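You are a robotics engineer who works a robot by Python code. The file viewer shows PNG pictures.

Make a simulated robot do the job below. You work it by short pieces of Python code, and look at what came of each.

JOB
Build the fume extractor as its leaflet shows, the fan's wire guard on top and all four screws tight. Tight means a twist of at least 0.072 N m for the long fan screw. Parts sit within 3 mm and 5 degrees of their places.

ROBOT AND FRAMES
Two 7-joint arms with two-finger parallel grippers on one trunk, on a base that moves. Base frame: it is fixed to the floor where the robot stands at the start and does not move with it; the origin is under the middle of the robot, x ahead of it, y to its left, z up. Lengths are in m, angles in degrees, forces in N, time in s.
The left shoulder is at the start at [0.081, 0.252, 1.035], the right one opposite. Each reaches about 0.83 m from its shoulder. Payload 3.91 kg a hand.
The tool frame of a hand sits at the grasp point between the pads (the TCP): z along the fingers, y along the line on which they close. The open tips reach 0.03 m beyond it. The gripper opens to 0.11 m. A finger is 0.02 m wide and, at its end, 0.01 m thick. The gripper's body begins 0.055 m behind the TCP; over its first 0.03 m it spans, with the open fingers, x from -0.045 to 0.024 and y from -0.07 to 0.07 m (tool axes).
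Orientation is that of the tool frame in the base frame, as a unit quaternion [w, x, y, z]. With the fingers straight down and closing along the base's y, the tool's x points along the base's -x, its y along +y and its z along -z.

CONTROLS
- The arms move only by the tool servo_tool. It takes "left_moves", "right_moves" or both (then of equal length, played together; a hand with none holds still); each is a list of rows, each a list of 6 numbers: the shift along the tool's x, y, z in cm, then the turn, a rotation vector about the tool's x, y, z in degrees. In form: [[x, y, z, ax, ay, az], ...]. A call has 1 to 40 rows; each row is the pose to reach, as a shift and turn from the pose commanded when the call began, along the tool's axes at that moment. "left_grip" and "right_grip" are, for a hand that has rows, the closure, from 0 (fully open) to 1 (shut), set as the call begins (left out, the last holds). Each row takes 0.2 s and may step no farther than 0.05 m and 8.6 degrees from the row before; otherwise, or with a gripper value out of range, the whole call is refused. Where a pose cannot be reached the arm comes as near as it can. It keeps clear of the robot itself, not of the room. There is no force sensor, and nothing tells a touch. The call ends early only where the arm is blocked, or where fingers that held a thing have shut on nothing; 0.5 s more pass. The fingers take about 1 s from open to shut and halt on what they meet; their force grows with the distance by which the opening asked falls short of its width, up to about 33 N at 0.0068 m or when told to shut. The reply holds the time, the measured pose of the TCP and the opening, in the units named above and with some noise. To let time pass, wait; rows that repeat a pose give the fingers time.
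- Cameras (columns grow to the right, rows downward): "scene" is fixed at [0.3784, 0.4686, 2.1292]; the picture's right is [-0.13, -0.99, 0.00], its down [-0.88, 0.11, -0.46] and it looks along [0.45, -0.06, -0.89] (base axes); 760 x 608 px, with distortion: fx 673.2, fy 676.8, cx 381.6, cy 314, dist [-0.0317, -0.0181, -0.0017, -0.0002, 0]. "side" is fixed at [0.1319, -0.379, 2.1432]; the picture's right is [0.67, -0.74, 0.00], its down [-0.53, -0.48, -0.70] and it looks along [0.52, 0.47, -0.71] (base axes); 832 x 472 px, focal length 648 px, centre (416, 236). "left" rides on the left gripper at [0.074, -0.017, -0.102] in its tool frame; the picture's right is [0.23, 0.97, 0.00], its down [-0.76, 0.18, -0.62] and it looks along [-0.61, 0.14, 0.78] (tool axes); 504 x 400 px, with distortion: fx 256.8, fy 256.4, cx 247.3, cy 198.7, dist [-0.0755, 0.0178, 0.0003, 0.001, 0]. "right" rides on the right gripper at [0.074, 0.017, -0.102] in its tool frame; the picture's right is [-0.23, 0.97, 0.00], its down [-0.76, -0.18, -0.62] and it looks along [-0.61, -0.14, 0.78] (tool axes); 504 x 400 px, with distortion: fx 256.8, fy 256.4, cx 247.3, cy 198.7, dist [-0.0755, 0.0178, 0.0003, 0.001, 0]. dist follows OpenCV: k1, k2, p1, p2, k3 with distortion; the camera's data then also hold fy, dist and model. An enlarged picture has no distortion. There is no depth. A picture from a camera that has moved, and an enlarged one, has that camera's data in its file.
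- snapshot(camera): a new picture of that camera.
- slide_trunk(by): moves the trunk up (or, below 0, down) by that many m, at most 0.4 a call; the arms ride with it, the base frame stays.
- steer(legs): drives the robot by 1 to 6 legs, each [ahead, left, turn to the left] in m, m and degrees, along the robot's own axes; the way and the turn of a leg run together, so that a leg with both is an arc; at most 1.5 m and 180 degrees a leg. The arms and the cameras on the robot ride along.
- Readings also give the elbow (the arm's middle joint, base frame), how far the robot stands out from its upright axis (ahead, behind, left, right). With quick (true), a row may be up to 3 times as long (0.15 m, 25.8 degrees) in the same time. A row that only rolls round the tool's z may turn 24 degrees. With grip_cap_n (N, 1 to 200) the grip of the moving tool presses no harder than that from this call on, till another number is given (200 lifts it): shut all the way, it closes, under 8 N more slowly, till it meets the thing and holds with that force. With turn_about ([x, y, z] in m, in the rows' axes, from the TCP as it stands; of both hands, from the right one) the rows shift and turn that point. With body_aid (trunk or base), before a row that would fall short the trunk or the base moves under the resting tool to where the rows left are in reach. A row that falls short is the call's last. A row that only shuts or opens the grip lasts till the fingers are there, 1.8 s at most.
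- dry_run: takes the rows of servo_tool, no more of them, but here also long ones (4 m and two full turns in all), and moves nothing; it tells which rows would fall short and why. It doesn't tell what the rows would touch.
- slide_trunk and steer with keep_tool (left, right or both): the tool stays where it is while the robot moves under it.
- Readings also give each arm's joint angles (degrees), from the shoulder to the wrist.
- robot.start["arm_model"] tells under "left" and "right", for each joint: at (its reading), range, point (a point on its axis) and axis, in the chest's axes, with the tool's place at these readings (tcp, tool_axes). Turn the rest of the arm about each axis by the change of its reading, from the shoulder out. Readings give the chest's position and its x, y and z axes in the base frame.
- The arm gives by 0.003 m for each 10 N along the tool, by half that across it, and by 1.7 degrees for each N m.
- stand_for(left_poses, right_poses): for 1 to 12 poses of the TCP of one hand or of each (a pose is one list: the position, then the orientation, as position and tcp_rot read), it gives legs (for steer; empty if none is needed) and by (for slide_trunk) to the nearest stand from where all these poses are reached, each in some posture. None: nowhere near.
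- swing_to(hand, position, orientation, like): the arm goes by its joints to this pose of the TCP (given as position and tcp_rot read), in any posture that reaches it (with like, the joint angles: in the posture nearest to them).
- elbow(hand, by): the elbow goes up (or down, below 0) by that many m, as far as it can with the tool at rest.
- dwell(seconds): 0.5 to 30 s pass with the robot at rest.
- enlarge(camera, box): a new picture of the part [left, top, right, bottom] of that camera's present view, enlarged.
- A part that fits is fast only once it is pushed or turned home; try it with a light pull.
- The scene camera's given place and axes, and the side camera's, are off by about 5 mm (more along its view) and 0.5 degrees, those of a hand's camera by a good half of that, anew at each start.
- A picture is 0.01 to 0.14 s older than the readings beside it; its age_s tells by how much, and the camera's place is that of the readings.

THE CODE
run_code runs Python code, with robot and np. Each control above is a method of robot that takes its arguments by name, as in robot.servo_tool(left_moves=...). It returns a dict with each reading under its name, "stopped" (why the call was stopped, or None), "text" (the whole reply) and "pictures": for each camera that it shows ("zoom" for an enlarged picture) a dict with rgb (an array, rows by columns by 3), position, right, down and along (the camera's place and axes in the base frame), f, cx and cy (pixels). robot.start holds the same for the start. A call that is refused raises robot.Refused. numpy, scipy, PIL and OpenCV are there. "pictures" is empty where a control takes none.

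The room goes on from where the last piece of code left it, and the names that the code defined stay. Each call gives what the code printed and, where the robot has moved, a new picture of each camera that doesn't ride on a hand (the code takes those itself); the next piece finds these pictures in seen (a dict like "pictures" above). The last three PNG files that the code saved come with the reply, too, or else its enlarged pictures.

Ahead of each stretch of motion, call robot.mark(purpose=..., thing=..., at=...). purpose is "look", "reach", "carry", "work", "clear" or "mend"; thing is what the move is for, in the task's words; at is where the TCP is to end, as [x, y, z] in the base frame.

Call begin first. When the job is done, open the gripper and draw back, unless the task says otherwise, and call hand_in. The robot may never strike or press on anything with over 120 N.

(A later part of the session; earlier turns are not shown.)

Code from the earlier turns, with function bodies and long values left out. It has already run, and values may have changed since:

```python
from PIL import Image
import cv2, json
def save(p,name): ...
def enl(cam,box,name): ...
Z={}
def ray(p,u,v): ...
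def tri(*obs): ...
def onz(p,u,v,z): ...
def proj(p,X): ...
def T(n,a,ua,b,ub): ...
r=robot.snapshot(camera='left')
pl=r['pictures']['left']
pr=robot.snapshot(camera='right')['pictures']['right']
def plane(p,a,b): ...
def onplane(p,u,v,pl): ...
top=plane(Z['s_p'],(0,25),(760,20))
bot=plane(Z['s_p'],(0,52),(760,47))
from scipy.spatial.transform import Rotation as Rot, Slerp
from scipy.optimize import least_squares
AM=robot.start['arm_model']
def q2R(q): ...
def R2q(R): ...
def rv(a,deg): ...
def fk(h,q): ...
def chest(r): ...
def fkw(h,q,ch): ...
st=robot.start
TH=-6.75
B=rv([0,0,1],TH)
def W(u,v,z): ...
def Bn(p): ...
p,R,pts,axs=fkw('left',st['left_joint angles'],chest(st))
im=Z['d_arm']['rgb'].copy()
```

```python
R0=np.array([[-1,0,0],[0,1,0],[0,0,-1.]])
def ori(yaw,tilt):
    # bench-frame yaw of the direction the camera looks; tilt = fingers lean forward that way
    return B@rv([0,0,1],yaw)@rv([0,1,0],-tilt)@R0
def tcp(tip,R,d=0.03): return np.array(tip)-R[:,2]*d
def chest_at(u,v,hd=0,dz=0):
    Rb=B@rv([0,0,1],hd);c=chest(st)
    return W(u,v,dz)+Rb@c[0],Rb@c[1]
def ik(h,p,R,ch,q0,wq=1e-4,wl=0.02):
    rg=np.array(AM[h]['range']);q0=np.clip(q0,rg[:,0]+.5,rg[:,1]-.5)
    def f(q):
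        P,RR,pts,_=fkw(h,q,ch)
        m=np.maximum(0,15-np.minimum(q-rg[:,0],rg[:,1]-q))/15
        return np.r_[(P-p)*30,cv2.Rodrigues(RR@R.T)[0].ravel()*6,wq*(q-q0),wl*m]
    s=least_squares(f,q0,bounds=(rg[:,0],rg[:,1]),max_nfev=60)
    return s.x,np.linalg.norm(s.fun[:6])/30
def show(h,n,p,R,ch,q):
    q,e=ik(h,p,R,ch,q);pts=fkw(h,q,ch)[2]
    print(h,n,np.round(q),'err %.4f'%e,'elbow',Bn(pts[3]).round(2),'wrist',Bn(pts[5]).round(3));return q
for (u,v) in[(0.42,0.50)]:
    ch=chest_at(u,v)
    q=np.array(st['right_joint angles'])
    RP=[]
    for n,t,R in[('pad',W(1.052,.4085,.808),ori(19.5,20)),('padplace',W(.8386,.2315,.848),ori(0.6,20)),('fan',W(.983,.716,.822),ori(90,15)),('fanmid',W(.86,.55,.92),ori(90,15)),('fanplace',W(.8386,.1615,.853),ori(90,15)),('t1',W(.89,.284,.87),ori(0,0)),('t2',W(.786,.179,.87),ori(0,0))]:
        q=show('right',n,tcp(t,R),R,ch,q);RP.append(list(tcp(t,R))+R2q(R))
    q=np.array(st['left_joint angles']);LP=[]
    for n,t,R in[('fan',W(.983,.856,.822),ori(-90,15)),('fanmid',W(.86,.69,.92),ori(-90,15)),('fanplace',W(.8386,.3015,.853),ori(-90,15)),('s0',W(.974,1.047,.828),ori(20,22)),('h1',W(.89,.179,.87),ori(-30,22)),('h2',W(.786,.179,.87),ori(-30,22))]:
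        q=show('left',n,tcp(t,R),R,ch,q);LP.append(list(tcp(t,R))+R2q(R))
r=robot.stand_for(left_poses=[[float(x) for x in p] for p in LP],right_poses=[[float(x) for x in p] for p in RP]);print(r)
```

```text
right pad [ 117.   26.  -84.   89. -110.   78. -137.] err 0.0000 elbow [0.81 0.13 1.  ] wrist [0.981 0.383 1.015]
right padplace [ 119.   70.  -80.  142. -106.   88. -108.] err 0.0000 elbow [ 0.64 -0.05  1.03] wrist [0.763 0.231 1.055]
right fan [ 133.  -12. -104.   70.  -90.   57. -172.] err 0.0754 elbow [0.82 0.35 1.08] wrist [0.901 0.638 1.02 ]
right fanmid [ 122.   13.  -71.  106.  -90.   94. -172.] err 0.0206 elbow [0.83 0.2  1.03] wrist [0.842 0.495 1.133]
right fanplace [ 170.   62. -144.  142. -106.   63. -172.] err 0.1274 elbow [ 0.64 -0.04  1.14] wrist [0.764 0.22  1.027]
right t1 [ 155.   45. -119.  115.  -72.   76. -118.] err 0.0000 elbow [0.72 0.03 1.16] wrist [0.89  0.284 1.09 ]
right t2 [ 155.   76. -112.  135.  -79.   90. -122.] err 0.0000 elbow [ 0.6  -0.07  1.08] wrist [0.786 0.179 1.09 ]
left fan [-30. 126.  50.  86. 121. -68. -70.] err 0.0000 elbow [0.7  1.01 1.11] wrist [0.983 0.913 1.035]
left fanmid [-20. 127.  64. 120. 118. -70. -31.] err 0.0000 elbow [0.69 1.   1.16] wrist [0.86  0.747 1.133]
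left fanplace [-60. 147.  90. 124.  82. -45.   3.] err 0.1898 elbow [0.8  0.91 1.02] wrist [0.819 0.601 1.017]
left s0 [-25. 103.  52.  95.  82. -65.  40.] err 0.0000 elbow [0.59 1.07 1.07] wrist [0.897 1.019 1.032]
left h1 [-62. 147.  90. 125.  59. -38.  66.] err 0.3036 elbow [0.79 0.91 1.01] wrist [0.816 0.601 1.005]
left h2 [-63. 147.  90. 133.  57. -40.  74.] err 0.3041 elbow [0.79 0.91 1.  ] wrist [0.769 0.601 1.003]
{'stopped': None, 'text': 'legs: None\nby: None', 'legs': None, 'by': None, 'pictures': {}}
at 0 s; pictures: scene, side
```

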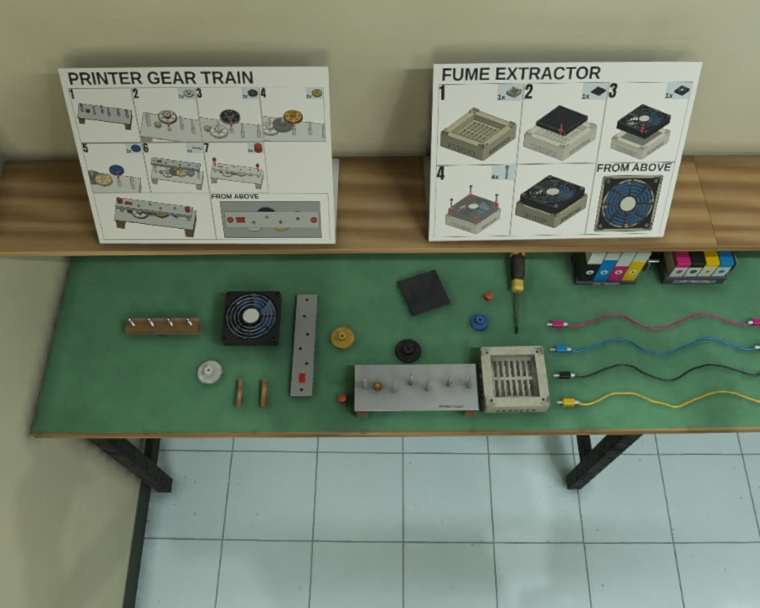

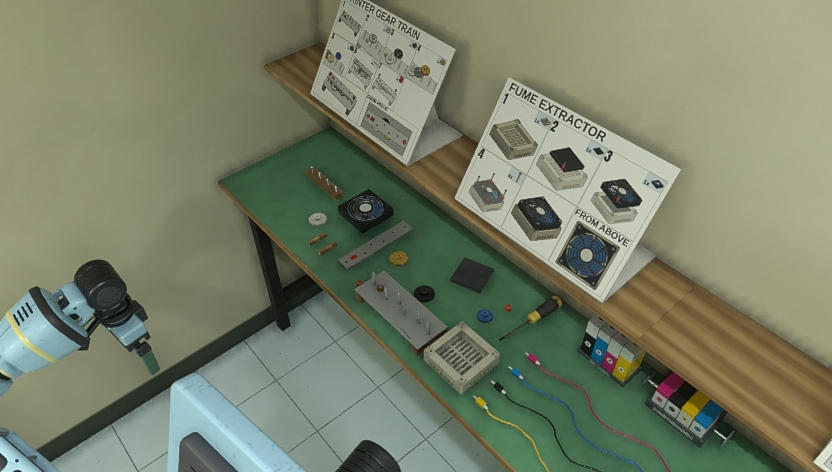

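```python
import time
rng=np.random.default_rng(0)
def margin(h,q):
    rg=np.array(AM[h]['range']);return np.minimum(q-rg[:,0],rg[:,1]-q).min()
def allik(h,n,p,R,ch,N=14):
    rg=np.array(AM[h]['range']);out=[]
    for k in range(N):
        q,e=ik(h,p,R,ch,rng.uniform(rg[:,0],rg[:,1]),wq=1e-5)
        if e<.001: out.append(q)
    out.sort(key=lambda q:-margin(h,q));sn=set()
    for q in out:
        key=(q[1]>90,q[5]>0,q[2]>0)
        if key in sn: continue
        sn.add(key);pts=fkw(h,q,ch)[2]
        print(h,n,np.round(q),'m %.0f'%margin(h,q),'elbow',Bn(pts[3]).round(2))
    if not out: print(h,n,'none')
t0=time.time()
ch=chest_at(.42,.50)
for n,t,R in[('pad',W(1.052,.4085,.808),ori(19.5,20)),('fan',W(.983,.716,.822),ori(90,15)),('fanplace',W(.8386,.1615,.853),ori(90,15))]: allik('right',n,tcp(t,R),R,ch)
for n,t,R in[('fan',W(.983,.856,.822),ori(-90,15)),('fanplace',W(.8386,.3015,.853),ori(-90,15)),('s0',W(.974,1.047,.828),ori(20,22)),('h1',W(.89,.179,.87),ori(-50,22)),('h2',W(.786,.179,.87),ori(-50,22))]: allik('left',n,tcp(t,R),R,ch)
print(time.time()-t0)
```

```text
right pad [ 123.   27.  -93.   89. -105.   73. -135.] m 37 elbow [0.81 0.13 1.03]
right pad [108.  25. -71.  89.  62. -87.  40.] m 28 elbow [0.81 0.14 0.96]
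right fan none
right fanplace [128.  80. -89. 121. -75.  84. 131.] m 23 elbow [ 0.59 -0.07  1.04]
right fanplace [-21. 102.  57. 121. -72.  78. 129.] m 23 elbow [ 0.59 -0.07  1.08]
right fanplace [ 95.  78. -53. 121. 101. -91. -48.] m 23 elbow [ 0.59 -0.07  1.01]
right fanplace [166. -21. 131. 121.  66.  69.  12.] m 2 elbow [0.75 0.35 1.23]
left fan [ 137.   58. -110.   86.  112.  -76.  -66.] m 33 elbow [0.7  1.02 1.07]
left fan [106.  57. -64.  86. -87.  93. 117.] m 22 elbow [0.7  1.02 0.99]
left fan [-21. 132.  33.  86. -47.  61. 103.] m 15 elbow [0.71 0.99 1.15]
left fan [145. -17. 122.  86.  74.  81.  29.] m 6 elbow [0.81 0.68 1.14]
left fanplace [119. -11. -79.  83.  83. -86.   2.] m 12 elbow [0.82 0.66 1.01]
left fanplace [ 159.  -18. -122.   83.  -39.   45.  165.] m 5 elbow [0.76 0.62 1.2 ]
left s0 [   0.  118.   11.   95.  -82.   46. -141.] m 29 elbow [0.61 1.04 1.15]
left s0 [ 103.   78.  -66.   95. -107.   76. -143.] m 29 elbow [0.59 1.07 1.01]
left s0 [ 66.  61. -10.  95.  55. -96.  27.] m 19 elbow [0.61 1.04 0.91]
left s0 [  2. 132.  -4.  95. 116. -32.  32.] m 15 elbow [0.64 1.   1.21]
left s0 [  65.   52.    0.   95.   45. -104.   21.] m 11 elbow [0.63 1.01 0.87]
left h1 none
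left h2 none
3.4172894954681396
at 0 s; pictures: none, as the robot has not moved
```

```python
qR=np.array([115,25,-80,89,70,-85,30.]);qL=np.array([125,40,-95,86,100,-80,-40.])
def sh(h,n,t,R,ch,q0):
    q,e=ik(h,tcp(t,R),R,ch,q0);pts=fkw(h,q,ch)[2]
    print(' ',h,n,np.round(q),'m %.0f err %.4f'%(margin(h,q),e),'elbow',Bn(pts[3]).round(2),'wrist',Bn(pts[5]).round(3));return q
for s in[(.40,.56,10),(.42,.58,5),(.40,.55,15)]:
    print(s);ch=chest_at(*s)
    for n,t,R in[('ready',W(.90,.37,.93),ori(19.5,20)),('pad',W(1.052,.4085,.808),ori(19.5,20)),('padplace',W(.8386,.2315,.848),ori(0.6,20)),('padplace90',W(.8386,.2315,.848),ori(90.6,20)),('fan',W(.983,.716,.822),ori(90,15)),('fanback',W(.86,.716,.91),ori(90,15))]: sh('right',n,t,R,ch,qR)
    for n,t,R in[('ready',W(.84,.88,.92),ori(-90,15)),('fan',W(.983,.856,.822),ori(-90,15))]: sh('left',n,t,R,ch,qL)
for s in[(.40,.30,0),(.40,.33,-10),(.38,.38,-20),(.36,.42,-30)]:
    print(s);ch=chest_at(*s)
    for n,t,R in[('fanplace',W(.8386,.1615,.853),ori(90,15)),('t1',W(.89,.284,.87),ori(0,0)),('t2',W(.786,.179,.87),ori(0,0))]: sh('right',n,t,R,ch,qR)
    for n,t,R in[('fanplace',W(.8386,.3015,.853),ori(-90,15)),('s0',W(.974,1.047,.828),ori(25,22)),('h1',W(.89,.179,.87),ori(-45,22)),('h2',W(.786,.179,.87),ori(-45,22)),('h3',W(.786,.284,.90),ori(-45,22))]: sh('left',n,t,R,ch,qL)
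```

```text
(0.4, 0.56, 10)
  right ready [126.  66. -71. 131.  88. -94.  54.] m 13 err 0.0000 elbow [0.73 0.07 1.05] wrist [0.829 0.345 1.137]
  right pad [109.  49. -73.  99.  69. -81.  39.] m 34 err 0.0000 elbow [0.79 0.14 0.98] wrist [0.981 0.383 1.015]
  right padplace [119.  98. -81. 143.  77. -81.  56.] m 1 err 0.0000 elbow [ 0.56 -0.    1.04] wrist [0.763 0.231 1.055]
  right padplace90 [111.  96. -74. 123. 109. -80. -55.] m 21 err 0.0000 elbow [ 0.58 -0.    1.05] wrist [0.839 0.156 1.055]
  right fan [124.   6. -90.  67.  95. -76. -20.] m 29 err 0.0000 elbow [0.85 0.38 1.04] wrist [0.983 0.659 1.034]
  right fanback [127.  10. -79.  94.  93. -87.   5.] m 28 err 0.0000 elbow [0.85 0.36 1.06] wrist [0.86  0.659 1.122]
  left ready [130.  56. -81. 106. 109. -92. -47.] m 23 err 0.0000 elbow [0.6  1.11 1.06] wrist [0.84  0.937 1.133]
  left fan [124.  33. -91.  71. 104. -83. -63.] m 32 err 0.0000 elbow [0.7  1.03 1.04] wrist [0.983 0.913 1.035]
(0.42, 0.58, 5)
  right ready [124.  63. -69. 130.  88. -94.  52.] m 14 err 0.0000 elbow [0.72 0.07 1.05] wrist [0.829 0.345 1.137]
  right pad [109.  45. -74.  99.  69. -81.  37.] m 34 err 0.0000 elbow [0.79 0.14 0.98] wrist [0.981 0.383 1.015]
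  right padplace [118.  95. -80. 142.  78. -80.  53.] m 2 err 0.0000 elbow [0.55 0.   1.04] wrist [0.763 0.231 1.055]
  right padplace90 [107.  92. -70. 122. 109. -81. -57.] m 22 err 0.0000 elbow [0.57 0.01 1.04] wrist [0.839 0.156 1.055]
  right fan [126.   3. -95.  69.  99. -73. -20.] m 26 err 0.0000 elbow [0.85 0.38 1.05] wrist [0.983 0.659 1.034]
  right fanback [129.   7. -81.  96.  95. -85.   4.] m 30 err 0.0000 elbow [0.85 0.36 1.07] wrist [0.86  0.659 1.122]
  left ready [132.  65. -82. 117. 110. -91. -41.] m 24 err 0.0000 elbow [0.62 1.14 1.06] wrist [0.84  0.937 1.133]
  left fan [124.  44. -91.  86. 103. -81. -55.] m 34 err 0.0000 elbow [0.72 1.07 1.04] wrist [0.983 0.913 1.035]
(0.4, 0.55, 15)
  right ready [125.  73. -70. 134.  89. -94.  56.] m 10 err 0.0000 elbow [0.74 0.06 1.05] wrist [0.829 0.345 1.137]
  right pad [108.  56. -72. 104.  69. -81.  42.] m 34 err 0.0000 elbow [0.81 0.13 0.99] wrist [0.981 0.383 1.015]
  right padplace [ 156.  107. -112.  144.   78.  -91.   52.] m 0 err 0.0103 elbow [ 0.58 -0.    0.99] wrist [0.776 0.225 1.057]
  right padplace90 [114. 105. -78. 126. 110. -79. -55.] m 18 err 0.0000 elbow [ 0.58 -0.    1.05] wrist [0.839 0.156 1.055]
  right fan [120.  13. -84.  73.  89. -79. -15.] m 36 err 0.0000 elbow [0.87 0.37 1.02] wrist [0.983 0.659 1.034]
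  right fanback [123.  14. -74.  98.  89. -91.   8.] m 24 err 0.0000 elbow [0.88 0.36 1.04] wrist [0.86  0.659 1.122]
  left ready [131.  48. -83. 101. 109. -92. -51.] m 23 err 0.0000 elbow [0.59 1.1  1.07] wrist [0.84  0.937 1.133]
  left fan [124.  25. -90.  62. 104. -84. -68.] m 31 err 0.0000 elbow [0.69 1.   1.03] wrist [0.983 0.913 1.035]
(0.4, 0.3, 0)
  right fanplace [112.  47. -70. 122.  93. -89. -16.] m 22 err 0.0000 elbow [ 0.73 -0.17  0.99] wrist [0.839 0.105 1.065]
  right t1 [ 123.   15.  -80.   95.   90. -100.   80.] m 15 err 0.0000 elbow [ 0.81 -0.01  1.04] wrist [0.89  0.284 1.09 ]
  right t2 [ 122.   36.  -77.  128.   96. -100.   92.] m 15 err 0.0000 elbow [ 0.77 -0.12  1.03] wrist [0.786 0.179 1.09 ]
  left fanplace [125.  24. -86. 112.  93. -79.  -2.] m 32 err 0.0000 elbow [0.8  0.66 1.04] wrist [0.839 0.358 1.066]
  left s0 [126.  67. -94.  40.  93. -67.  -2.] m 38 err 0.0000 elbow [0.64 0.85 1.04] wrist [0.899 1.012 1.032]
  left h1 [137.   3. -98.  96.  86. -67.  50.] m 26 err 0.0000 elbow [0.81 0.54 1.11] wrist [0.832 0.237 1.074]
  left h2 [135.   2. -92. 113.  79. -76.  69.] m 25 err 0.0000 elbow [0.81 0.53 1.1 ] wrist [0.728 0.237 1.074]
  left h3 [133.  21. -84. 129.  82. -82.  65.] m 15 err 0.0000 elbow [0.8  0.64 1.09] wrist [0.728 0.342 1.104]
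(0.4, 0.33, -10)
  right fanplace [109.  35. -67. 113.  91. -94. -25.] m 21 err 0.0000 elbow [ 0.68 -0.15  0.97] wrist [0.839 0.105 1.065]
  right t1 [125.   6. -82.  87.  91. -98.  71.] m 17 err 0.0000 elbow [0.76 0.01 1.05] wrist [0.89  0.284 1.09 ]
  right t2 [ 122.   29.  -78.  120.   94. -100.   82.] m 15 err 0.0000 elbow [ 0.71 -0.12  1.03] wrist [0.786 0.179 1.09 ]
  left fanplace [123.  33. -83. 119.  91. -81.   6.] m 25 err 0.0000 elbow [0.84 0.67 1.03] wrist [0.839 0.358 1.066]
  left s0 [ 135.   89. -102.   60.   88.  -67.    7.] m 35 err 0.0000 elbow [0.62 0.89 1.04] wrist [0.899 1.012 1.032]
  left h1 [137.  11. -97. 102.  83. -70.  58.] m 33 err 0.0000 elbow [0.85 0.54 1.11] wrist [0.832 0.237 1.074]
  left h2 [138.   7. -94. 117.  79. -76.  77.] m 27 err 0.0000 elbow [0.85 0.52 1.11] wrist [0.728 0.237 1.074]
  left h3 [135.  26. -86. 133.  82. -84.  74.] m 11 err 0.0000 elbow [0.85 0.63 1.1 ] wrist [0.728 0.342 1.104]
(0.38, 0.38, -20)
  right fanplace [118.  27. -77.  97.  96. -89. -40.] m 26 err 0.0000 elbow [ 0.62 -0.1   1.01] wrist [0.839 0.105 1.065]
  right t1 [130.  -3. -88.  73.  95. -93.  56.] m 20 err 0.0000 elbow [0.69 0.05 1.07] wrist [0.89  0.284 1.09 ]
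  right t2 [ 123.   22.  -79.  108.   92. -100.   66.] m 15 err 0.0000 elbow [ 0.64 -0.09  1.04] wrist [0.786 0.179 1.09 ]
  left fanplace [125.  38. -85. 119.  90. -79.  11.] m 25 err 0.0000 elbow [0.87 0.66 1.04] wrist [0.839 0.358 1.066]
  left s0 [138. 105. -99.  72.  80. -72.  13.] m 32 err 0.0000 elbow [0.61 0.92 1.02] wrist [0.899 1.012 1.032]
  left h1 [136.  17. -97. 100.  81. -73.  61.] m 34 err 0.0000 elbow [0.87 0.54 1.1 ] wrist [0.832 0.237 1.074]
  left h2 [138.  11. -97. 114.  80. -76.  80.] m 30 err 0.0000 elbow [0.86 0.51 1.12] wrist [0.728 0.237 1.074]
  left h3 [137.  29. -88. 132.  82. -84.  79.] m 12 err 0.0000 elbow [0.87 0.62 1.1 ] wrist [0.728 0.342 1.104]
(0.36, 0.42, -30)
  right fanplace [126.  13. -88.  77. 104. -84. -56.] m 31 err 0.0000 elbow [ 0.57 -0.04  1.05] wrist [0.839 0.105 1.065]
  right t1 [129. -16. -88.  52.  94. -94.  39.] m 7 err 0.0000 elbow [0.63 0.11 1.07] wrist [0.89  0.284 1.09 ]
  right t2 [ 123.   12.  -80.   93.   90. -100.   51.] m 15 err 0.0000 elbow [ 0.57 -0.04  1.04] wrist [0.786 0.179 1.09 ]
  left fanplace [127.  46. -88. 120.  90. -78.  14.] m 24 err 0.0000 elbow [0.88 0.66 1.05] wrist [0.839 0.358 1.066]
  left s0 [139. 118. -95.  77.  76. -75.  15.] m 29 err 0.0000 elbow [0.6  0.93 1.  ] wrist [0.899 1.012 1.032]
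  left h1 [135.  25. -98. 100.  80. -75.  63.] m 35 err 0.0000 elbow [0.88 0.54 1.09] wrist [0.832 0.237 1.074]
  left h2 [ 142.   18. -102.  113.   81.  -74.   83.] m 28 err 0.0000 elbow [0.86 0.51 1.13] wrist [0.728 0.237 1.074]
  left h3 [139.  36. -91. 132.  82. -84.  82.] m 12 err 0.0000 elbow [0.88 0.61 1.11] wrist [0.728 0.342 1.104]
at 0 s; pictures: none, as the robot has not moved
```

```python
for i in range(4):
    p=robot.snapshot(camera='left')['pictures']['left'];print(p['position'],p['along'],p['right'],p['age_s'],p['rgb'].mean());time.sleep(.2)
def Rcam(p): 
    M=np.array([p['right'],p['down'],p['along']]).T;U,_,V=np.linalg.svd(M);return U@V
for h,p in(('left',pl),('right',pr)):
    R=q2R(st[h+'_tcp_rot']);print(R.T@(p['position']-st[h+'_position']));print((R.T@Rcam(p)).T)
print(st['left_tcp_rot'],st['left_position'],st['left_joint angles'])
Z['r_f1']=enl('right',[90,150,190,229],'a.png')
Z['r_f2']=enl('right',[320,110,420,189],'b.png')
print([m for m in dir(robot) if not m.startswith('_')])
```

```text
[0.2385 0.5285 1.1696] [ 0.6078  0.1432 -0.7811] [-0.2276  0.9738  0.0014] 0.027 135.0960052910053
[0.2385 0.5285 1.1696] [ 0.6078  0.1432 -0.7811] [-0.2276  0.9738  0.0014] 0.027 133.03583002645502
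[0.2385 0.5285 1.1696] [ 0.6078  0.1432 -0.7811] [-0.2276  0.9738  0.0014] 0.027 128.27429728835978
[0.2385 0.5285 1.1696] [ 0.6078  0.1432 -0.7811] [-0.2276  0.9738  0.0014] 0.027 134.5204613095238
[ 0.0739 -0.0181 -0.104 ]
[[ 0.2276  0.9738  0.0005]
 [-0.7608  0.1782 -0.6241]
 [-0.6078  0.1416  0.7814]]
[ 0.0736  0.0168 -0.1032]
[[-0.2295  0.9733 -0.0001]
 [-0.7616 -0.1796 -0.6227]
 [-0.6061 -0.1428  0.7825]]
[0.0, 0.0, 1.0, 0.001] [0.3124, 0.5468, 1.0656] [71.1, 117.2, -17.9, 105.8, 117.5, -104.2, 6.4]
['Refused', 'start']
at 0 s; pictures: a.png, b.png
```

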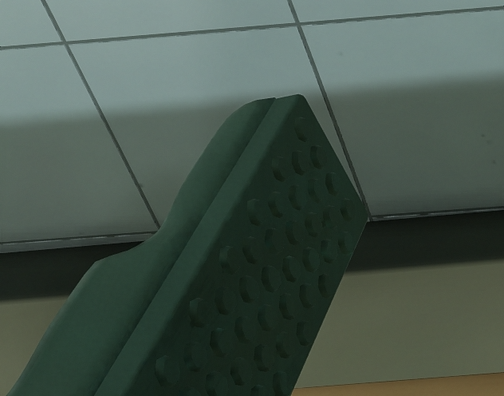

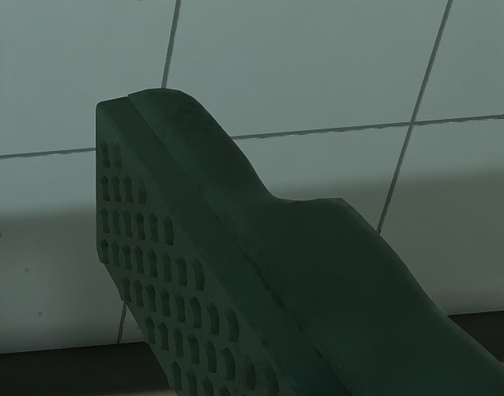

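```python
def mount(h):
    s=1 if h=='left' else -1
    M=np.array([[.2285*s,.9735,0],[-.7613,.1787*s,-.6233],[-.6068,.1424*s,.782]]).T
    U,_,V=np.linalg.svd(M);return np.array([.074,-.0173*s,-.102]),U@V
def hand_of(h,p):
    t,M=mount(h);R=Rcam(p)@M.T;return np.array(p['position'])-R@t,R
def snap(c): return robot.snapshot(camera=c)['pictures'][c]
def rvec(R): return Rot.from_matrix(R).as_rotvec(degrees=True)
def rmat(v): return Rot.from_rotvec(v,degrees=True).as_matrix()
fl=lambda a:[float(x) for x in a]
cmd={};LOG=[];last=st
def report(r,hands=('left','right')):
    global last
    last=r
    print('t',r['clock'],'stopped',r['stopped'],'chest',r['chest position'],r['chest axes'][0])
    for h in hands:
        p,R=hand_of(h,snap(h))
        LOG.append((h,r['clock'],p,R,cmd.get(h),r[h+'_position'],r[h+'_joint angles']))
        print(h,'tipB',Bn(p+R[:,2]*.03),'open',r[h+'_opening'],'q',r[h+'_joint angles'],'elbowB',Bn(r[h+'_elbow']).round(2))
        if h in cmd: print('   cam-cmd mm',(Bn(p-cmd[h][0])*1e3).round(2),'read-cmd',(Bn(r[h+'_position']-cmd[h][0])*1e3).round(2),'rot',rvec(cmd[h][1].T@R).round(3))
def mark(purpose,thing,at): robot.mark(purpose=purpose,thing=thing,at=fl(at))
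Fs=(.39,.56,10)
RF=B@rv([0,0,1],Fs[2]);pF=W(Fs[0],Fs[1],0)
ready={'right':(W(.92,.362,.93),ori(19.5,20)),'left':(W(.86,.885,.92),ori(-90,15))}
like={'right':[124,64,-71,128,88,-94,52],'left':[130,54,-83,102,109,-90,-49]}
h='right';t,R=ready[h];p=RF.T@(tcp(t,R)-pF);R=RF.T@R
mark('reach','filter pad',p)
try:
    r=robot.swing_to(hand=h,position=fl(p),orientation=R2q(R),like=like[h]);cmd[h]=(p,R);print(r['text']);report(r)
except robot.Refused as e: print('refused',e)
```

```text
clock: 6.1
left_position: [0.3124, 0.5469, 1.0656]
left_tcp_rot: [0.0, 0.0, 1.0, 0.001]
left_opening: 0.1099
left_joint angles: [71.2, 117.2, -17.9, 105.9, 117.4, -104.2, 6.4]
left_elbow: [0.0165, 0.5533, 1.1668]
right_position: [0.4769, -0.2891, 0.9576]
right_tcp_rot: [0.176, -0.082, 0.981, 0.015]
right_opening: 0.1102
right_joint angles: [122.4, 65.3, -68.6, 125.0, 85.6, -93.7, 49.0]
right_elbow: [0.2466, -0.543, 1.0414]
trunk travel left (down, up): [-0.296, 0.218]
robot x, y, heading: [-0.0014, -0.0013, 0.2]
stands out: [0.506, 0.316, 0.628, 0.615]
chest position: [0.0638, 0.0007, 1.0469]
chest axes: [[0.8309, 0.0, -0.5564], [0.0, 1.0, 0.0], [0.5564, 0.0, 0.8309]]
t 6.1 stopped None chest [0.0638, 0.0007, 1.0469] [0.8309, 0.0, -0.5564]
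left tipB [0.2463 0.5789 1.0378] open 0.1099 q [71.2, 117.2, -17.9, 105.9, 117.4, -104.2, 6.4] elbowB [-0.05  0.55  1.17]
right tipB [ 0.5172 -0.228   0.9306] open 0.1102 q [122.4, 65.3, -68.6, 125.0, 85.6, -93.7, 49.0] elbowB [ 0.31 -0.51  1.04]
   cam-cmd mm [-0.9  -0.35  0.52] read-cmd [-0.5  -0.44 -0.59] rot [-0.028 -0.303 -0.04 ]
at 6 s; pictures: scene, side
```

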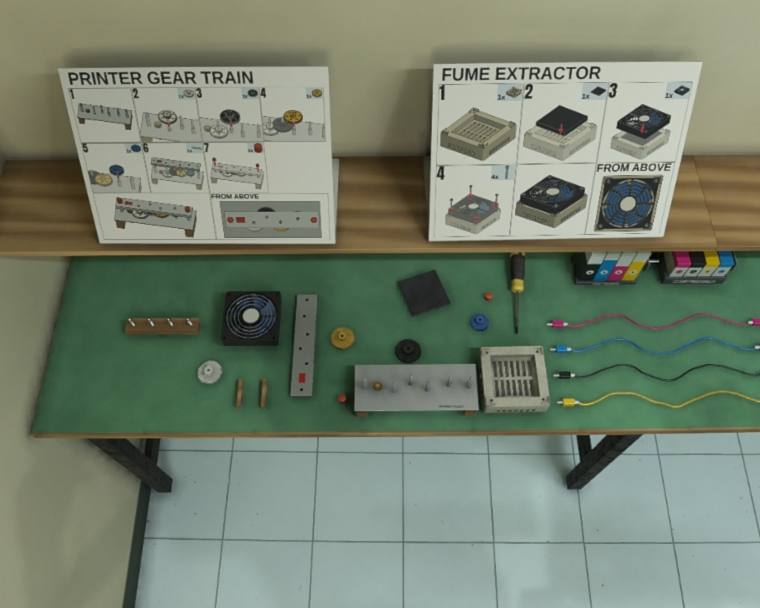

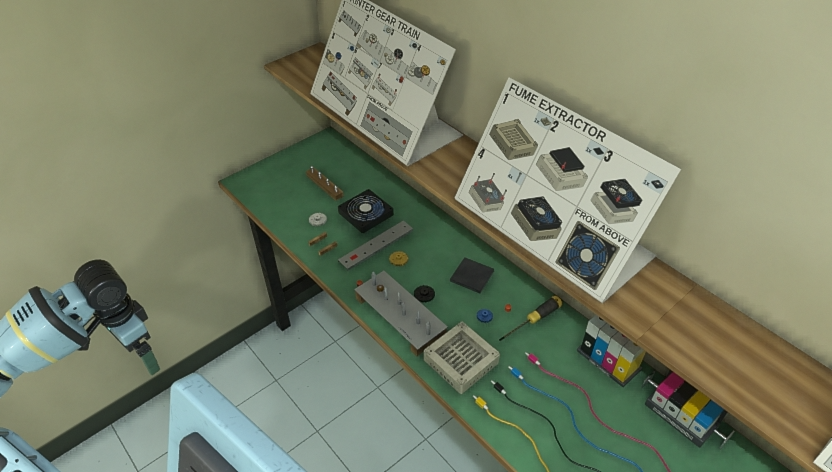

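```python
h='left';t,R=ready[h];p=RF.T@(tcp(t,R)-pF);R=RF.T@R
mark('reach','fan',p)
r=robot.swing_to(hand=h,position=fl(p),orientation=R2q(R),like=like[h]);cmd[h]=(p,R);report(r);print(r['stands out'])
def drive(u,v,hd):
    x,y,a=last['robot x, y, heading'];turn=TH+hd-a
    d=rv([0,0,1],-(a+turn/2))@(W(u,v,0)-[x,y,0])
    before={h:hand_of(h,snap(h)) for h in cmd}
    r=robot.steer(legs=[fl([d[0],d[1],turn])])
    for h in cmd:
        p1,R1=hand_of(h,snap(h));p0,Ra=before[h]
        cmd[h]=(p1+R1@Ra.T@(cmd[h][0]-p0),R1@Ra.T@cmd[h][1])
    report(r);x,y,a=r['robot x, y, heading'];print('baseB',Bn([x,y,0]),a-TH,r['stands out'])
    return r
if r['stopped'] is None:
    mark('reach','filter pad',tcp(*ready['right']))
    r=drive(*Fs)
def both(name='a.png'):
    a,b=snap('left'),snap('right');Image.fromarray(np.hstack([a['rgb'],b['rgb']])).save(name);return a,b
Z['L1'],Z['R1']=both()
```

```text
t 9.2 stopped None chest [0.0637, 0.0008, 1.0471] [0.8309, 0.0, -0.5564]
left tipB [0.4881 0.2971 0.9209] open 0.1099 q [132.3, 52.5, -84.9, 99.4, 108.9, -91.2, -51.1] elbowB [0.24 0.53 1.07]
   cam-cmd mm [ 0.38 -0.69  0.85] read-cmd [-0.43 -0.15  0.42] rot [-0.106 -0.149  0.19 ]
right tipB [ 0.5174 -0.2278  0.9308] open 0.1102 q [120.9, 65.0, -66.8, 125.0, 85.3, -94.3, 48.9] elbowB [ 0.31 -0.51  1.04]
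   cam-cmd mm [-0.65 -0.17  0.73] read-cmd [-0.22 -0.21 -0.29] rot [-0.029 -0.363 -0.066]
[0.594, 0.316, 0.568, 0.615]
t 14.1 stopped None chest [0.5219, 0.5117, 1.0455] [0.8298, 0.0456, -0.5562]
left tipB [0.8657 0.8832 0.9207] open 0.1099 q [132.2, 52.6, -84.8, 99.5, 109.0, -91.2, -51.0] elbowB [0.6  1.1  1.07]
   cam-cmd mm [ 0.42 -0.67  0.85] read-cmd [-1.31 -0.93 -0.05] rot [-0.106 -0.149  0.19 ]
right tipB [0.9243 0.3606 0.9306] open 0.1102 q [120.9, 65.0, -66.8, 125.0, 85.3, -94.4, 48.9] elbowB [0.73 0.07 1.04]
   cam-cmd mm [-0.63 -0.21  0.73] read-cmd [ 0.22 -0.24  0.33] rot [-0.029 -0.363 -0.066]
baseB [0.3978 0.5605 0.    ] 10.15 [0.594, 0.316, 0.569, 0.614]
at 14 s; pictures: scene, side, a.png
```

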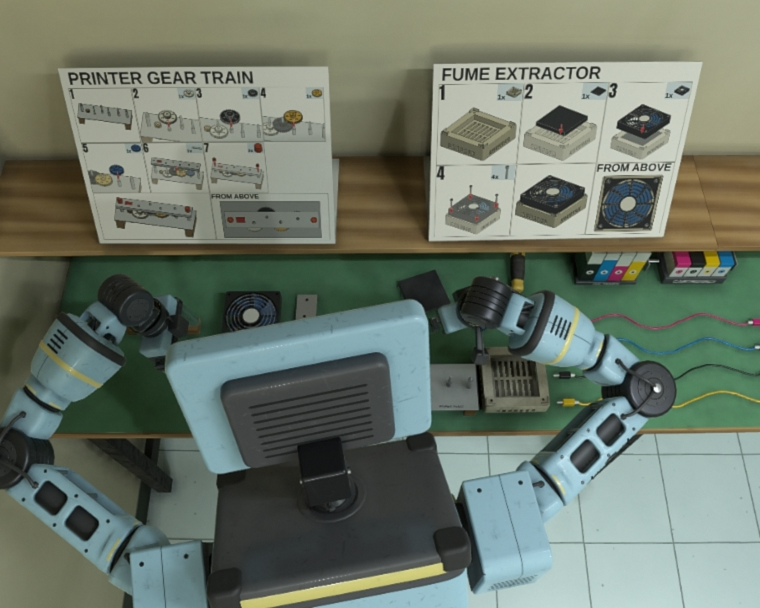

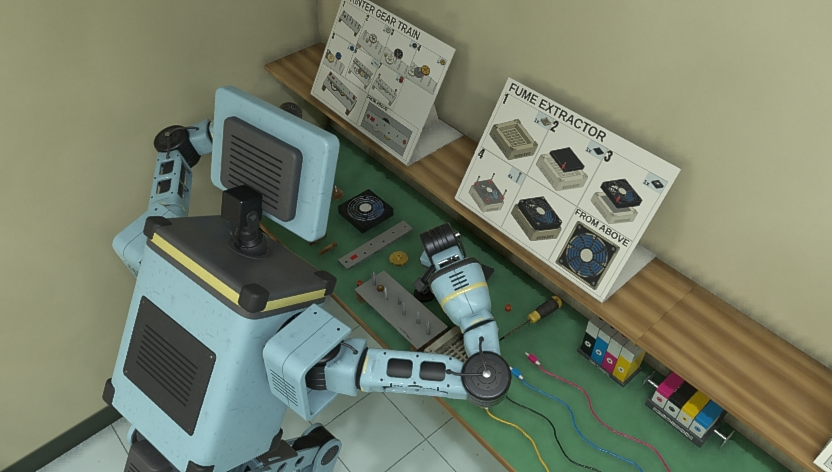

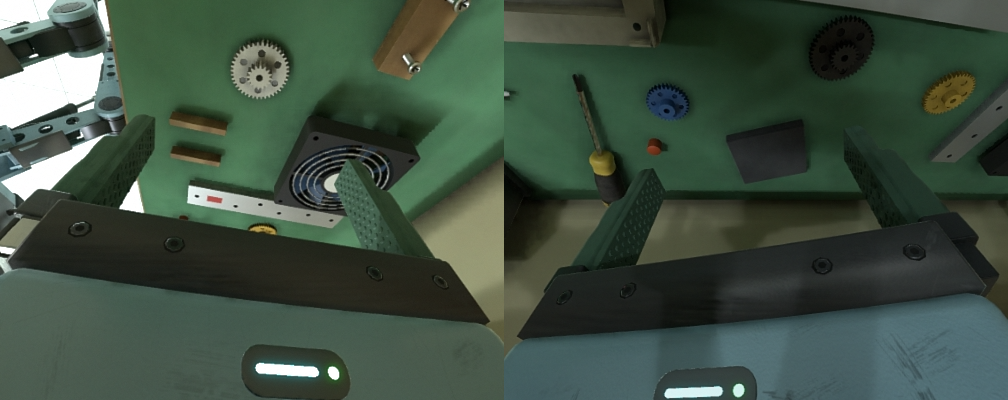

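```python
Z['R1p']=enl('right',[205,100,325,195],'a.png')
Z['R1g']=enl('right',[50,20,230,163],'b.png')
Z['R1k']=enl('right',[295,0,485,150],'c.png')
for h,ks in(('left',['l_f1','l_f2']),('right',['r_f1','r_f2'])):
    for k,y in zip(ks,(-.055,.055)):
        p,R=hand_of(h,Z[k]);print(k,[proj(Z[k],p+R@[x,y,.03]).round(1) for x in(.01,-.01)],Z[k]['f'])
```

```text
l_f1 [array([339.2, 114.2]), array([339.1, 223.4])] 864.2
l_f2 [array([105.1,  73.9]), array([ 57.5, 163. ])] 868.9
r_f1 [array([328.7,  76.4]), array([396.4, 203. ])] 1234.3
r_f2 [array([110.7,  81.2]), array([110.8, 235. ])] 1216.7
at 14 s; pictures: a.png, b.png, c.png
```

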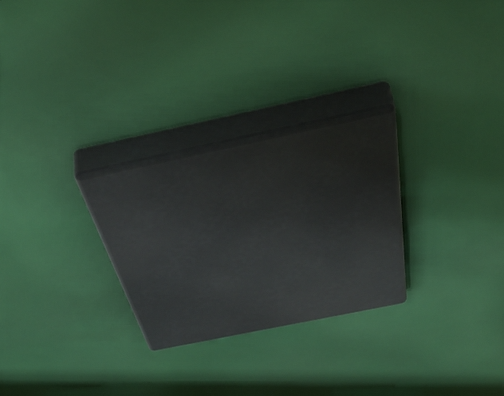

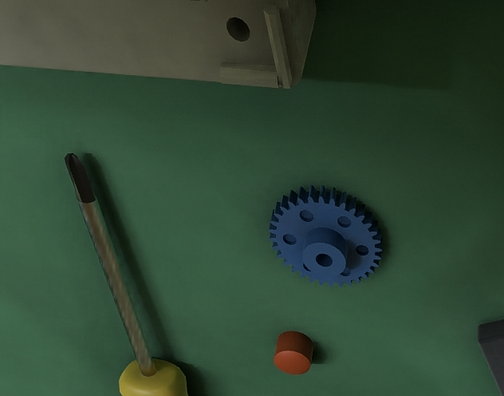

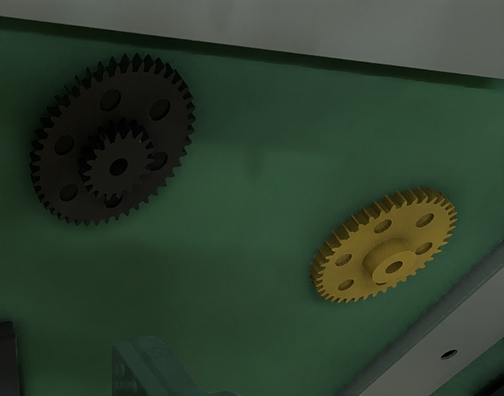

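```python
Z['L1f']=enl('left',[265,100,425,227],'a.png')
Z['L1s']=enl('left',[365,0,485,95],'b.png')
Z['L1g']=enl('left',[160,30,340,173],'c.png')
```

```text
at 14 s; pictures: a.png, b.png, c.png
```

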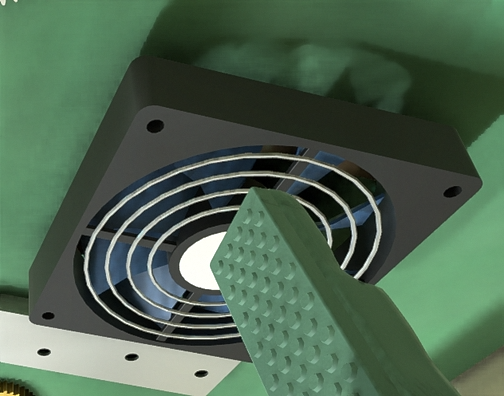

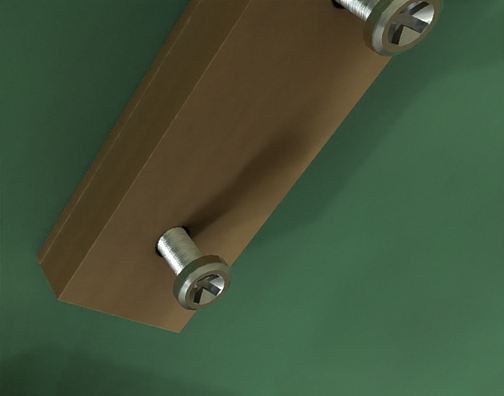

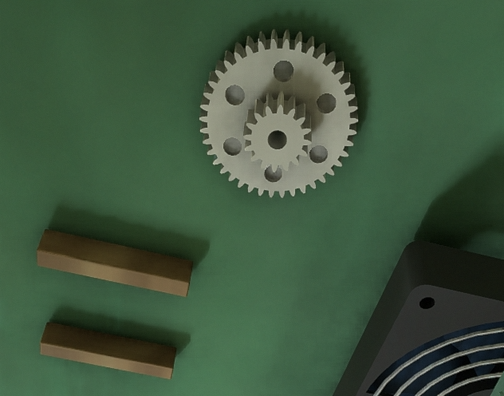

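```python
OBS=[]  # (point, picture key, u, v, sigma)
def camname(k): return {'s':'scene','S':'scene','d':'side','D':'side','l':'left','L':'left','r':'right','R':'right'}[k[0]]
def ob(k,sig=1.0,**pts):
    for n,uv in pts.items(): OBS.append((n,k,uv[0],uv[1],sig))
ob('s_h',h_fl=(201,143),h_fr=(517,138),h_nr=(557.5,437),h_nl=(230.5,442))
ob('d_h',h_fl=(399,68),h_fr=(571,214.5),h_nr=(398,356.5),h_nl=(226,200))
ob('s_h',1.5,k_fl=(219,157),k_fr=(503,153),k_nr=(538,420),k_nl=(246,425))
ob('d_h',1.5,k_fl=(399,84),k_fr=(552,214),k_nr=(398,340),k_nl=(245,201))
ob('s_f',f_fl=(247.5,154),f_fr=(551,152),f_nr=(531,426),f_nl=(218,428),br1=(739.5,188),br2=(723.5,290.5),br3=(743.5,405),br4=(698,494.5))
ob('d_f',f_fl=(518,198.5),f_fr=(641,297),f_nr=(485,389.5),f_nl=(363,286),wg=(235,342),br1=(720.5,397),br2=(656.5,429.5))
ob('s_w',wg=(118,191))
ob('s_r',1.5,s0=(161,254),s1=(284,253),s2=(406,251),s3=(529,250),blk_nr=(584,316),blk_b=(597,340))
ob('d_f',1.5,s0=(204,65),s1=(247,100),s2=(290.5,136),s3=(337,174),blk_nr=(336,229),blk_b=(339,254))
ob('s_p',2,pa=(177,231),pb=(412,156),pc=(510,364),pd=(269,445))
ob('d_d',2,pa=(179,12),pb=(334,73),pc=(260,190),pd=(101,126))
ob('s_d',bg=(126.5,470),cap=(180,317))
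ob('d_d',bg=(285,303.5),cap=(407,271))
ob('R1p',2,pc=(77,180),pd=(395,107),pa=(405,302),pb=(150,350))
ob('R1g',h_fl=(238,29),bg=(324,260.5),cap=(292,362))
ob('L1f',f_nl=(155,126),f_fl=(452.5,192),f_nr=(48.5,315.5),br4=(44,352),br2=(201,373.5))
ob('L1s',1.5,s3=(207,290),blk_nr=(58,301),blk_b=(37,261))
ob('L1g',wg=(277,140))
OBS=[o for o in OBS if not(o[1]=='L1f' and o[0].startswith('br'))]
FO=[('l_f1',1,-1,347,88),('l_f1',-1,-1,347,203),('l_f2',1,1,129,54),('l_f2',-1,1,82,143),('r_f1',1,-1,303,94),('r_f1',-1,-1,370,216),('r_f2',1,1,96,102),('r_f2',-1,1,97,247)]
CN=['scene','side','left','right'];CAL={c:np.zeros(6) for c in CN};PT={}
def cor(p,c,e=None,n=None):
    e=CAL[c] if e is None else e
    R=Rcam(p);o=np.array(p['position'])+R@e[:3];R=R@cv2.Rodrigues(np.radians(e[3:]))[0]
    if n is not None: o=o+n[:3];R=cv2.Rodrigues(np.radians(n[3:]))[0]@R
    q=dict(p);q.update(position=o,right=R[:,0],down=R[:,1],along=R[:,2]);return q
def C(k): return cor(Z[k],camname(k))
SQ=[('h_',.105),('f_',.105)];LEVEL=[['h_fl','h_fr','h_nr','h_nl','k_fl','k_fr','k_nr','k_nl'],['f_fl','f_fr','f_nr','f_nl'],['s0','s1','s2','s3'],['pa','pb','pc','pd']]
def BA(sp=.0004,sr=.08,verbose=True):
    global FG,NZ
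    names=sorted({o[0] for o in OBS if len({(camname(x[1]),tuple(Z[x[1]]['position'])) for x in OBS if x[0]==o[0]})>1})
    O=[o for o in OBS if o[0] in names]
    stops=sorted({(camname(o[1]),tuple(Z[o[1]]['position'])) for o in O if camname(o[1]) in('left','right')})
    X0=np.array([tri(*[(C(o[1]),o[2],o[3]) for o in O if o[0]==n])[0] for n in names])
    keys=sorted({o[1] for o in O}|{o[0] for o in FO});ni={n:i for i,n in enumerate(names)}
    byk={k:[o for o in O if o[1]==k] for k in keys}
    HK={k:hand_of(camname(k),Z[k]) for k,*_ in FO}
    def un(x): return x[:24].reshape(4,6),x[24:28],x[28:28+6*len(stops)].reshape(-1,6),x[28+6*len(stops):].reshape(-1,3)
    def f(x,pr=False):
        E,G,N,X=un(x);res=[];P={}
        for k in keys:
            c=camname(k);s=(c,tuple(Z[k]['position']))
            P[k]=cor(Z[k],c,E[CN.index(c)],N[stops.index(s)] if (s in stops and byk[k]) else None)
            if byk[k]:
                d=proj(P[k],X[[ni[o[0]] for o in byk[k]]])-np.array([o[2:4] for o in byk[k]]);sg=np.array([o[4] for o in byk[k]])
                res+=list((d/sg[:,None]).ravel())
                if pr:
                    for o,dd in zip(byk[k],d):
                        if np.abs(dd).max()>2*o[4]: print('  resid',o[:2],dd.round(1))
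        for k,sx,sy,u,v in FO:
            p,R=HK[k];d=proj(P[k],p+R@[sx*G[0]+G[3],sy*G[1],G[2]])-[u,v];res+=list(d/2)
            if pr and np.abs(d).max()>3: print('  finger',k,d.round(1))
        for i in range(4): res+=list(E[i]/(np.array([.005,.005,.008,.5,.5,.5])*(1 if i<2 else .6)))
        res+=list((G-[.01,.0555,.03,0])/[.001,.001,.0007,.0003])
        res+=list((N/[sp,sp,sp,sr,sr,sr]).ravel())
        for L in LEVEL:
            z=np.array([X[ni[n],2] for n in L if n in ni]);res+=list((z-z.mean())/.0001)
        return np.array(res)
    x0=np.r_[np.ravel([CAL[c] for c in CN]),[.01,.0555,.03,0],np.zeros(6*len(stops)),X0.ravel()]
    s=least_squares(f,x0,x_scale='jac',loss='soft_l1',f_scale=2,max_nfev=40);f(s.x,True)
    E,FG,N,X=un(s.x);NZ=dict(zip(stops,N))
    for i,c in enumerate(CN): CAL[c]=E[i];print(c,(E[i,:3]*1e3).round(2),E[i,3:].round(2))
    print('finger',FG,'cost',round(s.cost,1),len(s.fun)-len(x0));print('noise rms',np.sqrt((N**2).mean(0))*[1e3,1e3,1e3,1,1,1])
    for n in names:
        PT[n]=X[ni[n]]
        if verbose: print(n,Bn(PT[n]))
def sq(ns):
    P=np.array([Bn(PT[n]) for n in ns]);c=P.mean(0)  # fl fr nr nl
    a=(P[0]+P[1]-P[2]-P[3])/2;b=(P[0]+P[3]-P[1]-P[2])/2
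    return c,np.degrees(np.arctan2(a[1]-b[0],a[0]+b[1])),np.linalg.norm(a),np.linalg.norm(b)
def four(s): return [s+x for x in('fl','fr','nr','nl')]
BA()
for n in(four('h_'),four('k_'),four('f_'),['pa','pb','pc','pd']): print(n[0],sq(n))
```

```text
finger l_f1 [-0.  -3.1]
scene [-1.08  1.31  3.91] [ 0.23 -0.14  0.06]
side [ 0.13 -0.86  1.03] [ 0.07 -0.08  0.3 ]
left [-2.35  3.27  1.72] [-0.06 -0.2   0.13]
right [ 2.57 -1.79 -0.09] [ 0.06  0.01 -0.17]
finger [0.0097 0.0559 0.03   0.    ] cost 11.9 91
noise rms [0.0287 0.0325 0.0695 0.0157 0.0057 0.008 ]
bg [0.9824 0.2945 0.8169]
blk_b [0.9608 0.9079 0.8014]
blk_nr [0.9609 0.9079 0.8199]
br1 [1.0385 0.675  0.8106]
br2 [0.9978 0.6788 0.8108]
cap [1.0447 0.2705 0.8127]
f_fl [1.038  0.8425 0.8392]
f_fr [1.0377 0.7375 0.8392]
f_nl [0.9329 0.8425 0.8392]
f_nr [0.9328 0.7376 0.8392]
h_fl [0.8934 0.2897 0.8406]
h_fr [0.8944 0.1849 0.8406]
h_nl [0.7887 0.2888 0.8406]
h_nr [0.7896 0.1838 0.8406]
k_fl [0.8881 0.284  0.8405]
k_fr [0.8888 0.1903 0.8406]
k_nl [0.7945 0.2832 0.8406]
k_nr [0.7953 0.1895 0.8406]
pa [1.0826 0.4712 0.8118]
pb [1.1128 0.386  0.8118]
pc [1.0281 0.356  0.8118]
pd [0.9969 0.441  0.8118]
s0 [0.9758 1.0497 0.8402]
s1 [0.9758 1.0077 0.8402]
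s2 [0.9761 0.9661 0.8402]
s3 [0.9759 0.9239 0.8402]
wg [0.8692 0.8745 0.8163]
h_fl (array([0.8415, 0.2368, 0.8406]), np.float64(0.5103501483586571), np.float64(0.10476346305542891), np.float64(0.10487062535706893))
k_fl (array([0.8417, 0.2367, 0.8406]), np.float64(0.47931307471771734), np.float64(0.09355927454792327), np.float64(0.0937457664025896))
f_fl (array([0.9854, 0.79  , 0.8392]), np.float64(-0.046957722599888896), np.float64(0.10497579321923284), np.float64(0.10499897310576614))
pa (array([1.0551, 0.4135, 0.8118]), np.float64(19.66848259130149), np.float64(0.09029679817629079), np.float64(0.09043492598482816))
at 14 s; pictures: none, as the robot has not moved
```

```python
Z['s_arm']=enl('scene',[430,255,600,391],'a.png');Z['d_arm2']=enl('side',[350,215,560,335],'b.png')
def rings(h,q,ch):
    P,R,pts,axs=fkw(h,q,ch);w=pts[5];d=pts[4]-w;d/=np.linalg.norm(d);a=axs[5];n=np.cross(a,d)
    if n@R[:,2]>0: n=-n
    an=np.radians(np.arange(0,360,12))[:,None];out=[]
    for s in(-.035,0,.035): out.append(w+a*s+.036*(np.cos(an)*d+np.sin(an)*n))
    for s,ra,rn,of in((.085,.057,.07,-.012),(.13,.057,.07,-.012),(.18,.048,.055,-.005),(.25,.04,.04,0)): out.append(w+d*s+n*of+ra*np.cos(an)*a+rn*np.sin(an)*n)
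    e=pts[3];a=axs[3];b=np.cross(a,d)
    for s in(-.04,.04): out.append(e+a*s+.046*(np.cos(an)*d+np.sin(an)*b))
    return np.vstack(out)
def overlay(k,X,name,col=(255,0,0),rad=1):
    im=Z[k]['rgb'].copy()
    for uv in proj(C(k),np.array(X)): cv2.circle(im,(int(uv[0]*16),int(uv[1]*16)),rad*16,col,-1,cv2.LINE_AA,4)
    Image.fromarray(im).save(name)
X=rings('right',last['right_joint angles'],chest(last))
overlay('s_arm',X,'a.png');overlay('d_arm2',X,'b.png');overlay('d_arm',rings('left',st['left_joint angles'],chest(st)),'c.png')
print(Bn(tri((C('s_h'),237.5,197),(C('d_h'),397,120))[0]))
```

```text
[0.8803 0.2767 0.8266]
at 14 s; pictures: a.png, b.png, c.png
```

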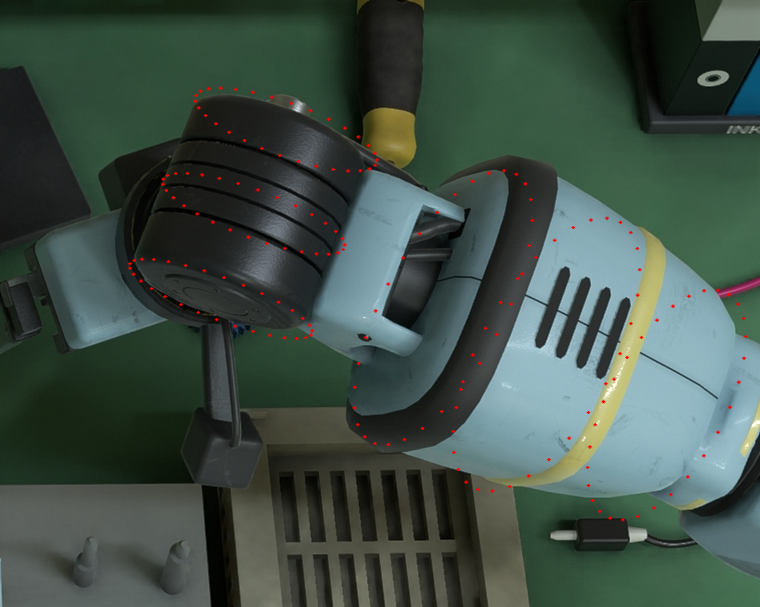

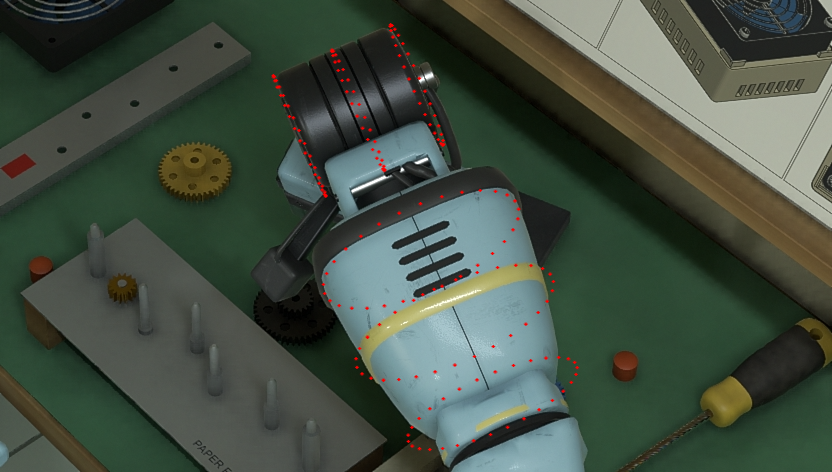

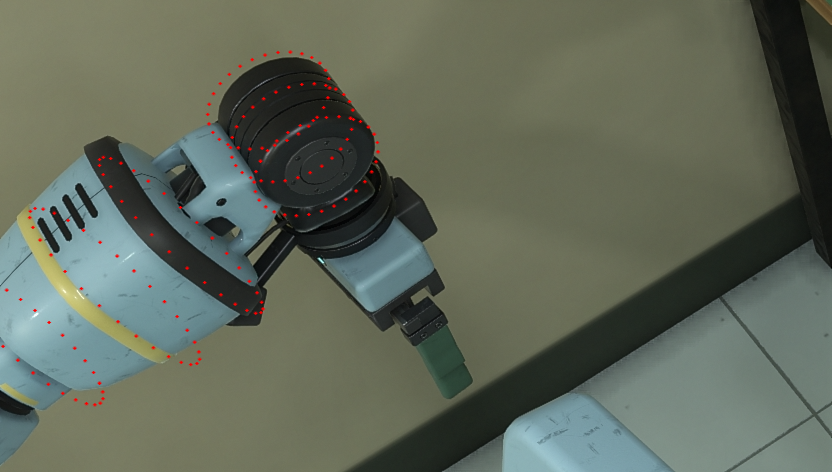

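```python
def rings(h,q,ch):
    P,R,pts,axs=fkw(h,q,ch);w=pts[5];d=pts[4]-w;d/=np.linalg.norm(d);a=axs[5];n=np.cross(a,d)
    an=np.radians(np.arange(0,360,10))[:,None];out=[]
    for s in(-.033,0,.033): out.append(w+a*s+.035*(np.cos(an)*d+np.sin(an)*n))
    for s,ra,rn in((.078,.062,.071),(.092,.062,.071),(.13,.057,.064),(.18,.045,.05),(.25,.04,.04)): out.append(w+d*s+ra*np.cos(an)*a+rn*np.sin(an)*n)
    e=pts[3];a=axs[3];b=np.cross(a,d)
    for s in(-.05,.05): out.append(e+a*s+.046*(np.cos(an)*d+np.sin(an)*b))
    return np.vstack(out)
lf=[tri((C('S'),*a),(C('D'),*b))[0] for a,b in(((428,241),(455,199)),((335,243),(407,164)))]
print([Bn(x) for x in lf])
for z in(1.12,1.125): print(Bn(onz(C('s_p'),0,25,z)),Bn(onz(C('s_p'),0,52,z-.014)),Bn(onz(C('d_shelf'),197,152,z)),Bn(onz(C('d_shelf'),440,50,z)),Bn(onz(C('d_shelf'),484,412,.8018)))
SU,SZ=.968,1.103
def clear(h,q,ch):
    X=rings(h,q,ch)@B
    a=SU-X[:,0];b=SZ-X[:,2]
    d=np.where((a>0)&(b>0),np.hypot(a,b),np.maximum(a,b))
    return d.min(),1.24-X[:,1].max(),X[:,2].min()
def plan(ways,v=.03,w=7.5,blend=.8,ease=True,nmin=1):
    # ways: {hand:[(tip,R[,speed])...]} same count; returns {hand:[(p,R)..]}
    hs=list(ways);K=len(ways[hs[0]])
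    P={h:np.array([cmd[h][0]+cmd[h][1][:,2]*.03]+[np.array(x[0]) for x in ways[h]]) for h in hs}
    RR={h:[cmd[h][1]]+[x[1] for x in ways[h]] for h in hs}
    L=[max(1e-3,max(max(np.linalg.norm(P[h][i+1]-P[h][i])/(ways[h][i][2] if len(ways[h][i])>2 else v),np.linalg.norm(rvec(RR[h][i].T@RR[h][i+1]))/w) for h in hs)) for i in range(K)]
    S=np.r_[0,np.cumsum(L)];n=max(nmin,int(np.ceil(S[-1]+(1 if ease and S[-1]>1.5 else 0))))
    st_=np.ones(n)
    if ease and n>2: st_[0]=st_[-1]=.5
    ss=np.cumsum(st_)/st_.sum()*S[-1];out={}
    for h in hs:
        sl=Slerp(S,Rot.from_matrix(RR[h]));o=[]
        for s in ss:
            s=min(s,S[-1]);b=min(blend,s,S[-1]-s);x=np.clip(s+np.linspace(-b,b,9),0,S[-1])
            t=np.array([np.interp(x,S,P[h][:,j]).mean() for j in range(3)]);R=sl(x).mean().as_matrix()
            o.append((tcp(t,R),R))
        out[h]=o
    return out
def rows_of(h,poses):
    p0,Ra=cmd[h];return [fl(np.r_[Ra.T@(p-p0)*100,rvec(Ra.T@R)]) for p,R in poses]
def check(pl,dry=True):
    for h,poses in pl.items():
        q=np.array(last[h+'_joint angles']);ch=chest(last);o=[]
        for p,R in poses:
            q,e=ik(h,p,R,ch,q);o.append([*clear(h,q,ch),margin(h,q),e])
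        o=np.array(o);print(h,len(poses),'rows; shelf mm',np.round(o[:,0]*1e3).astype(int),'wall %.3f low %.3f margin %.0f err %.4f'%(*o[:,1:4].min(0),o[:,4].max()),q.round())
    if dry: print(robot.dry_run(**{h+'_moves':rows_of(h,p) for h,p in pl.items()})['text'])
def run(pl,grip={},**kw):
    a={h+'_moves':rows_of(h,p) for h,p in pl.items()}
    for h,o in grip.items(): a[h+'_grip']=float(np.clip(1-o/.11,0,1))
    r=robot.servo_tool(**a,**kw)
    for h,p in pl.items(): cmd[h]=p[-1]
    report(r,list(pl))
    if r['stopped'] or not r['text'].startswith('clock'): print(r['text'])
    for h in pl: print('   clear',np.round(clear(h,r[h+'_joint angles'],chest(r)),3))
    return r
padc=np.array([1.0551,.4135]);pady=19.67;fw=np.array([np.cos(np.radians(pady)),np.sin(np.radians(pady))])
Rp=ori(pady,22)
pl1=plan({'right':[(W(*(padc-fw*.095),.85),Rp),(W(*(padc-fw*.012),.824),Rp,.022)]})
check(pl1)
```

```text
[array([0.9858, 0.4256, 1.1202]), array([0.9792, 0.5904, 1.1278])]
[0.9708 0.5288 1.12  ] [0.9708 0.5291 1.106 ] [0.9707 1.2324 1.12  ] [1.1791 1.2345 1.12  ] [1.1766 1.2296 0.8018]
[0.9675 0.5287 1.125 ] [0.9676 0.529  1.111 ] [0.9668 1.2246 1.125 ] [1.1742 1.2267 1.125 ] [1.1766 1.2296 0.8018]
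right 9 rows; shelf mm [63 54 49 45 37 28 25 30 29] wall 0.812 low 0.941 margin 20 err 0.0000 [115.  50. -79. 101.  71. -78.  41.]
every row is in reach
at 14 s; pictures: scene, side
```

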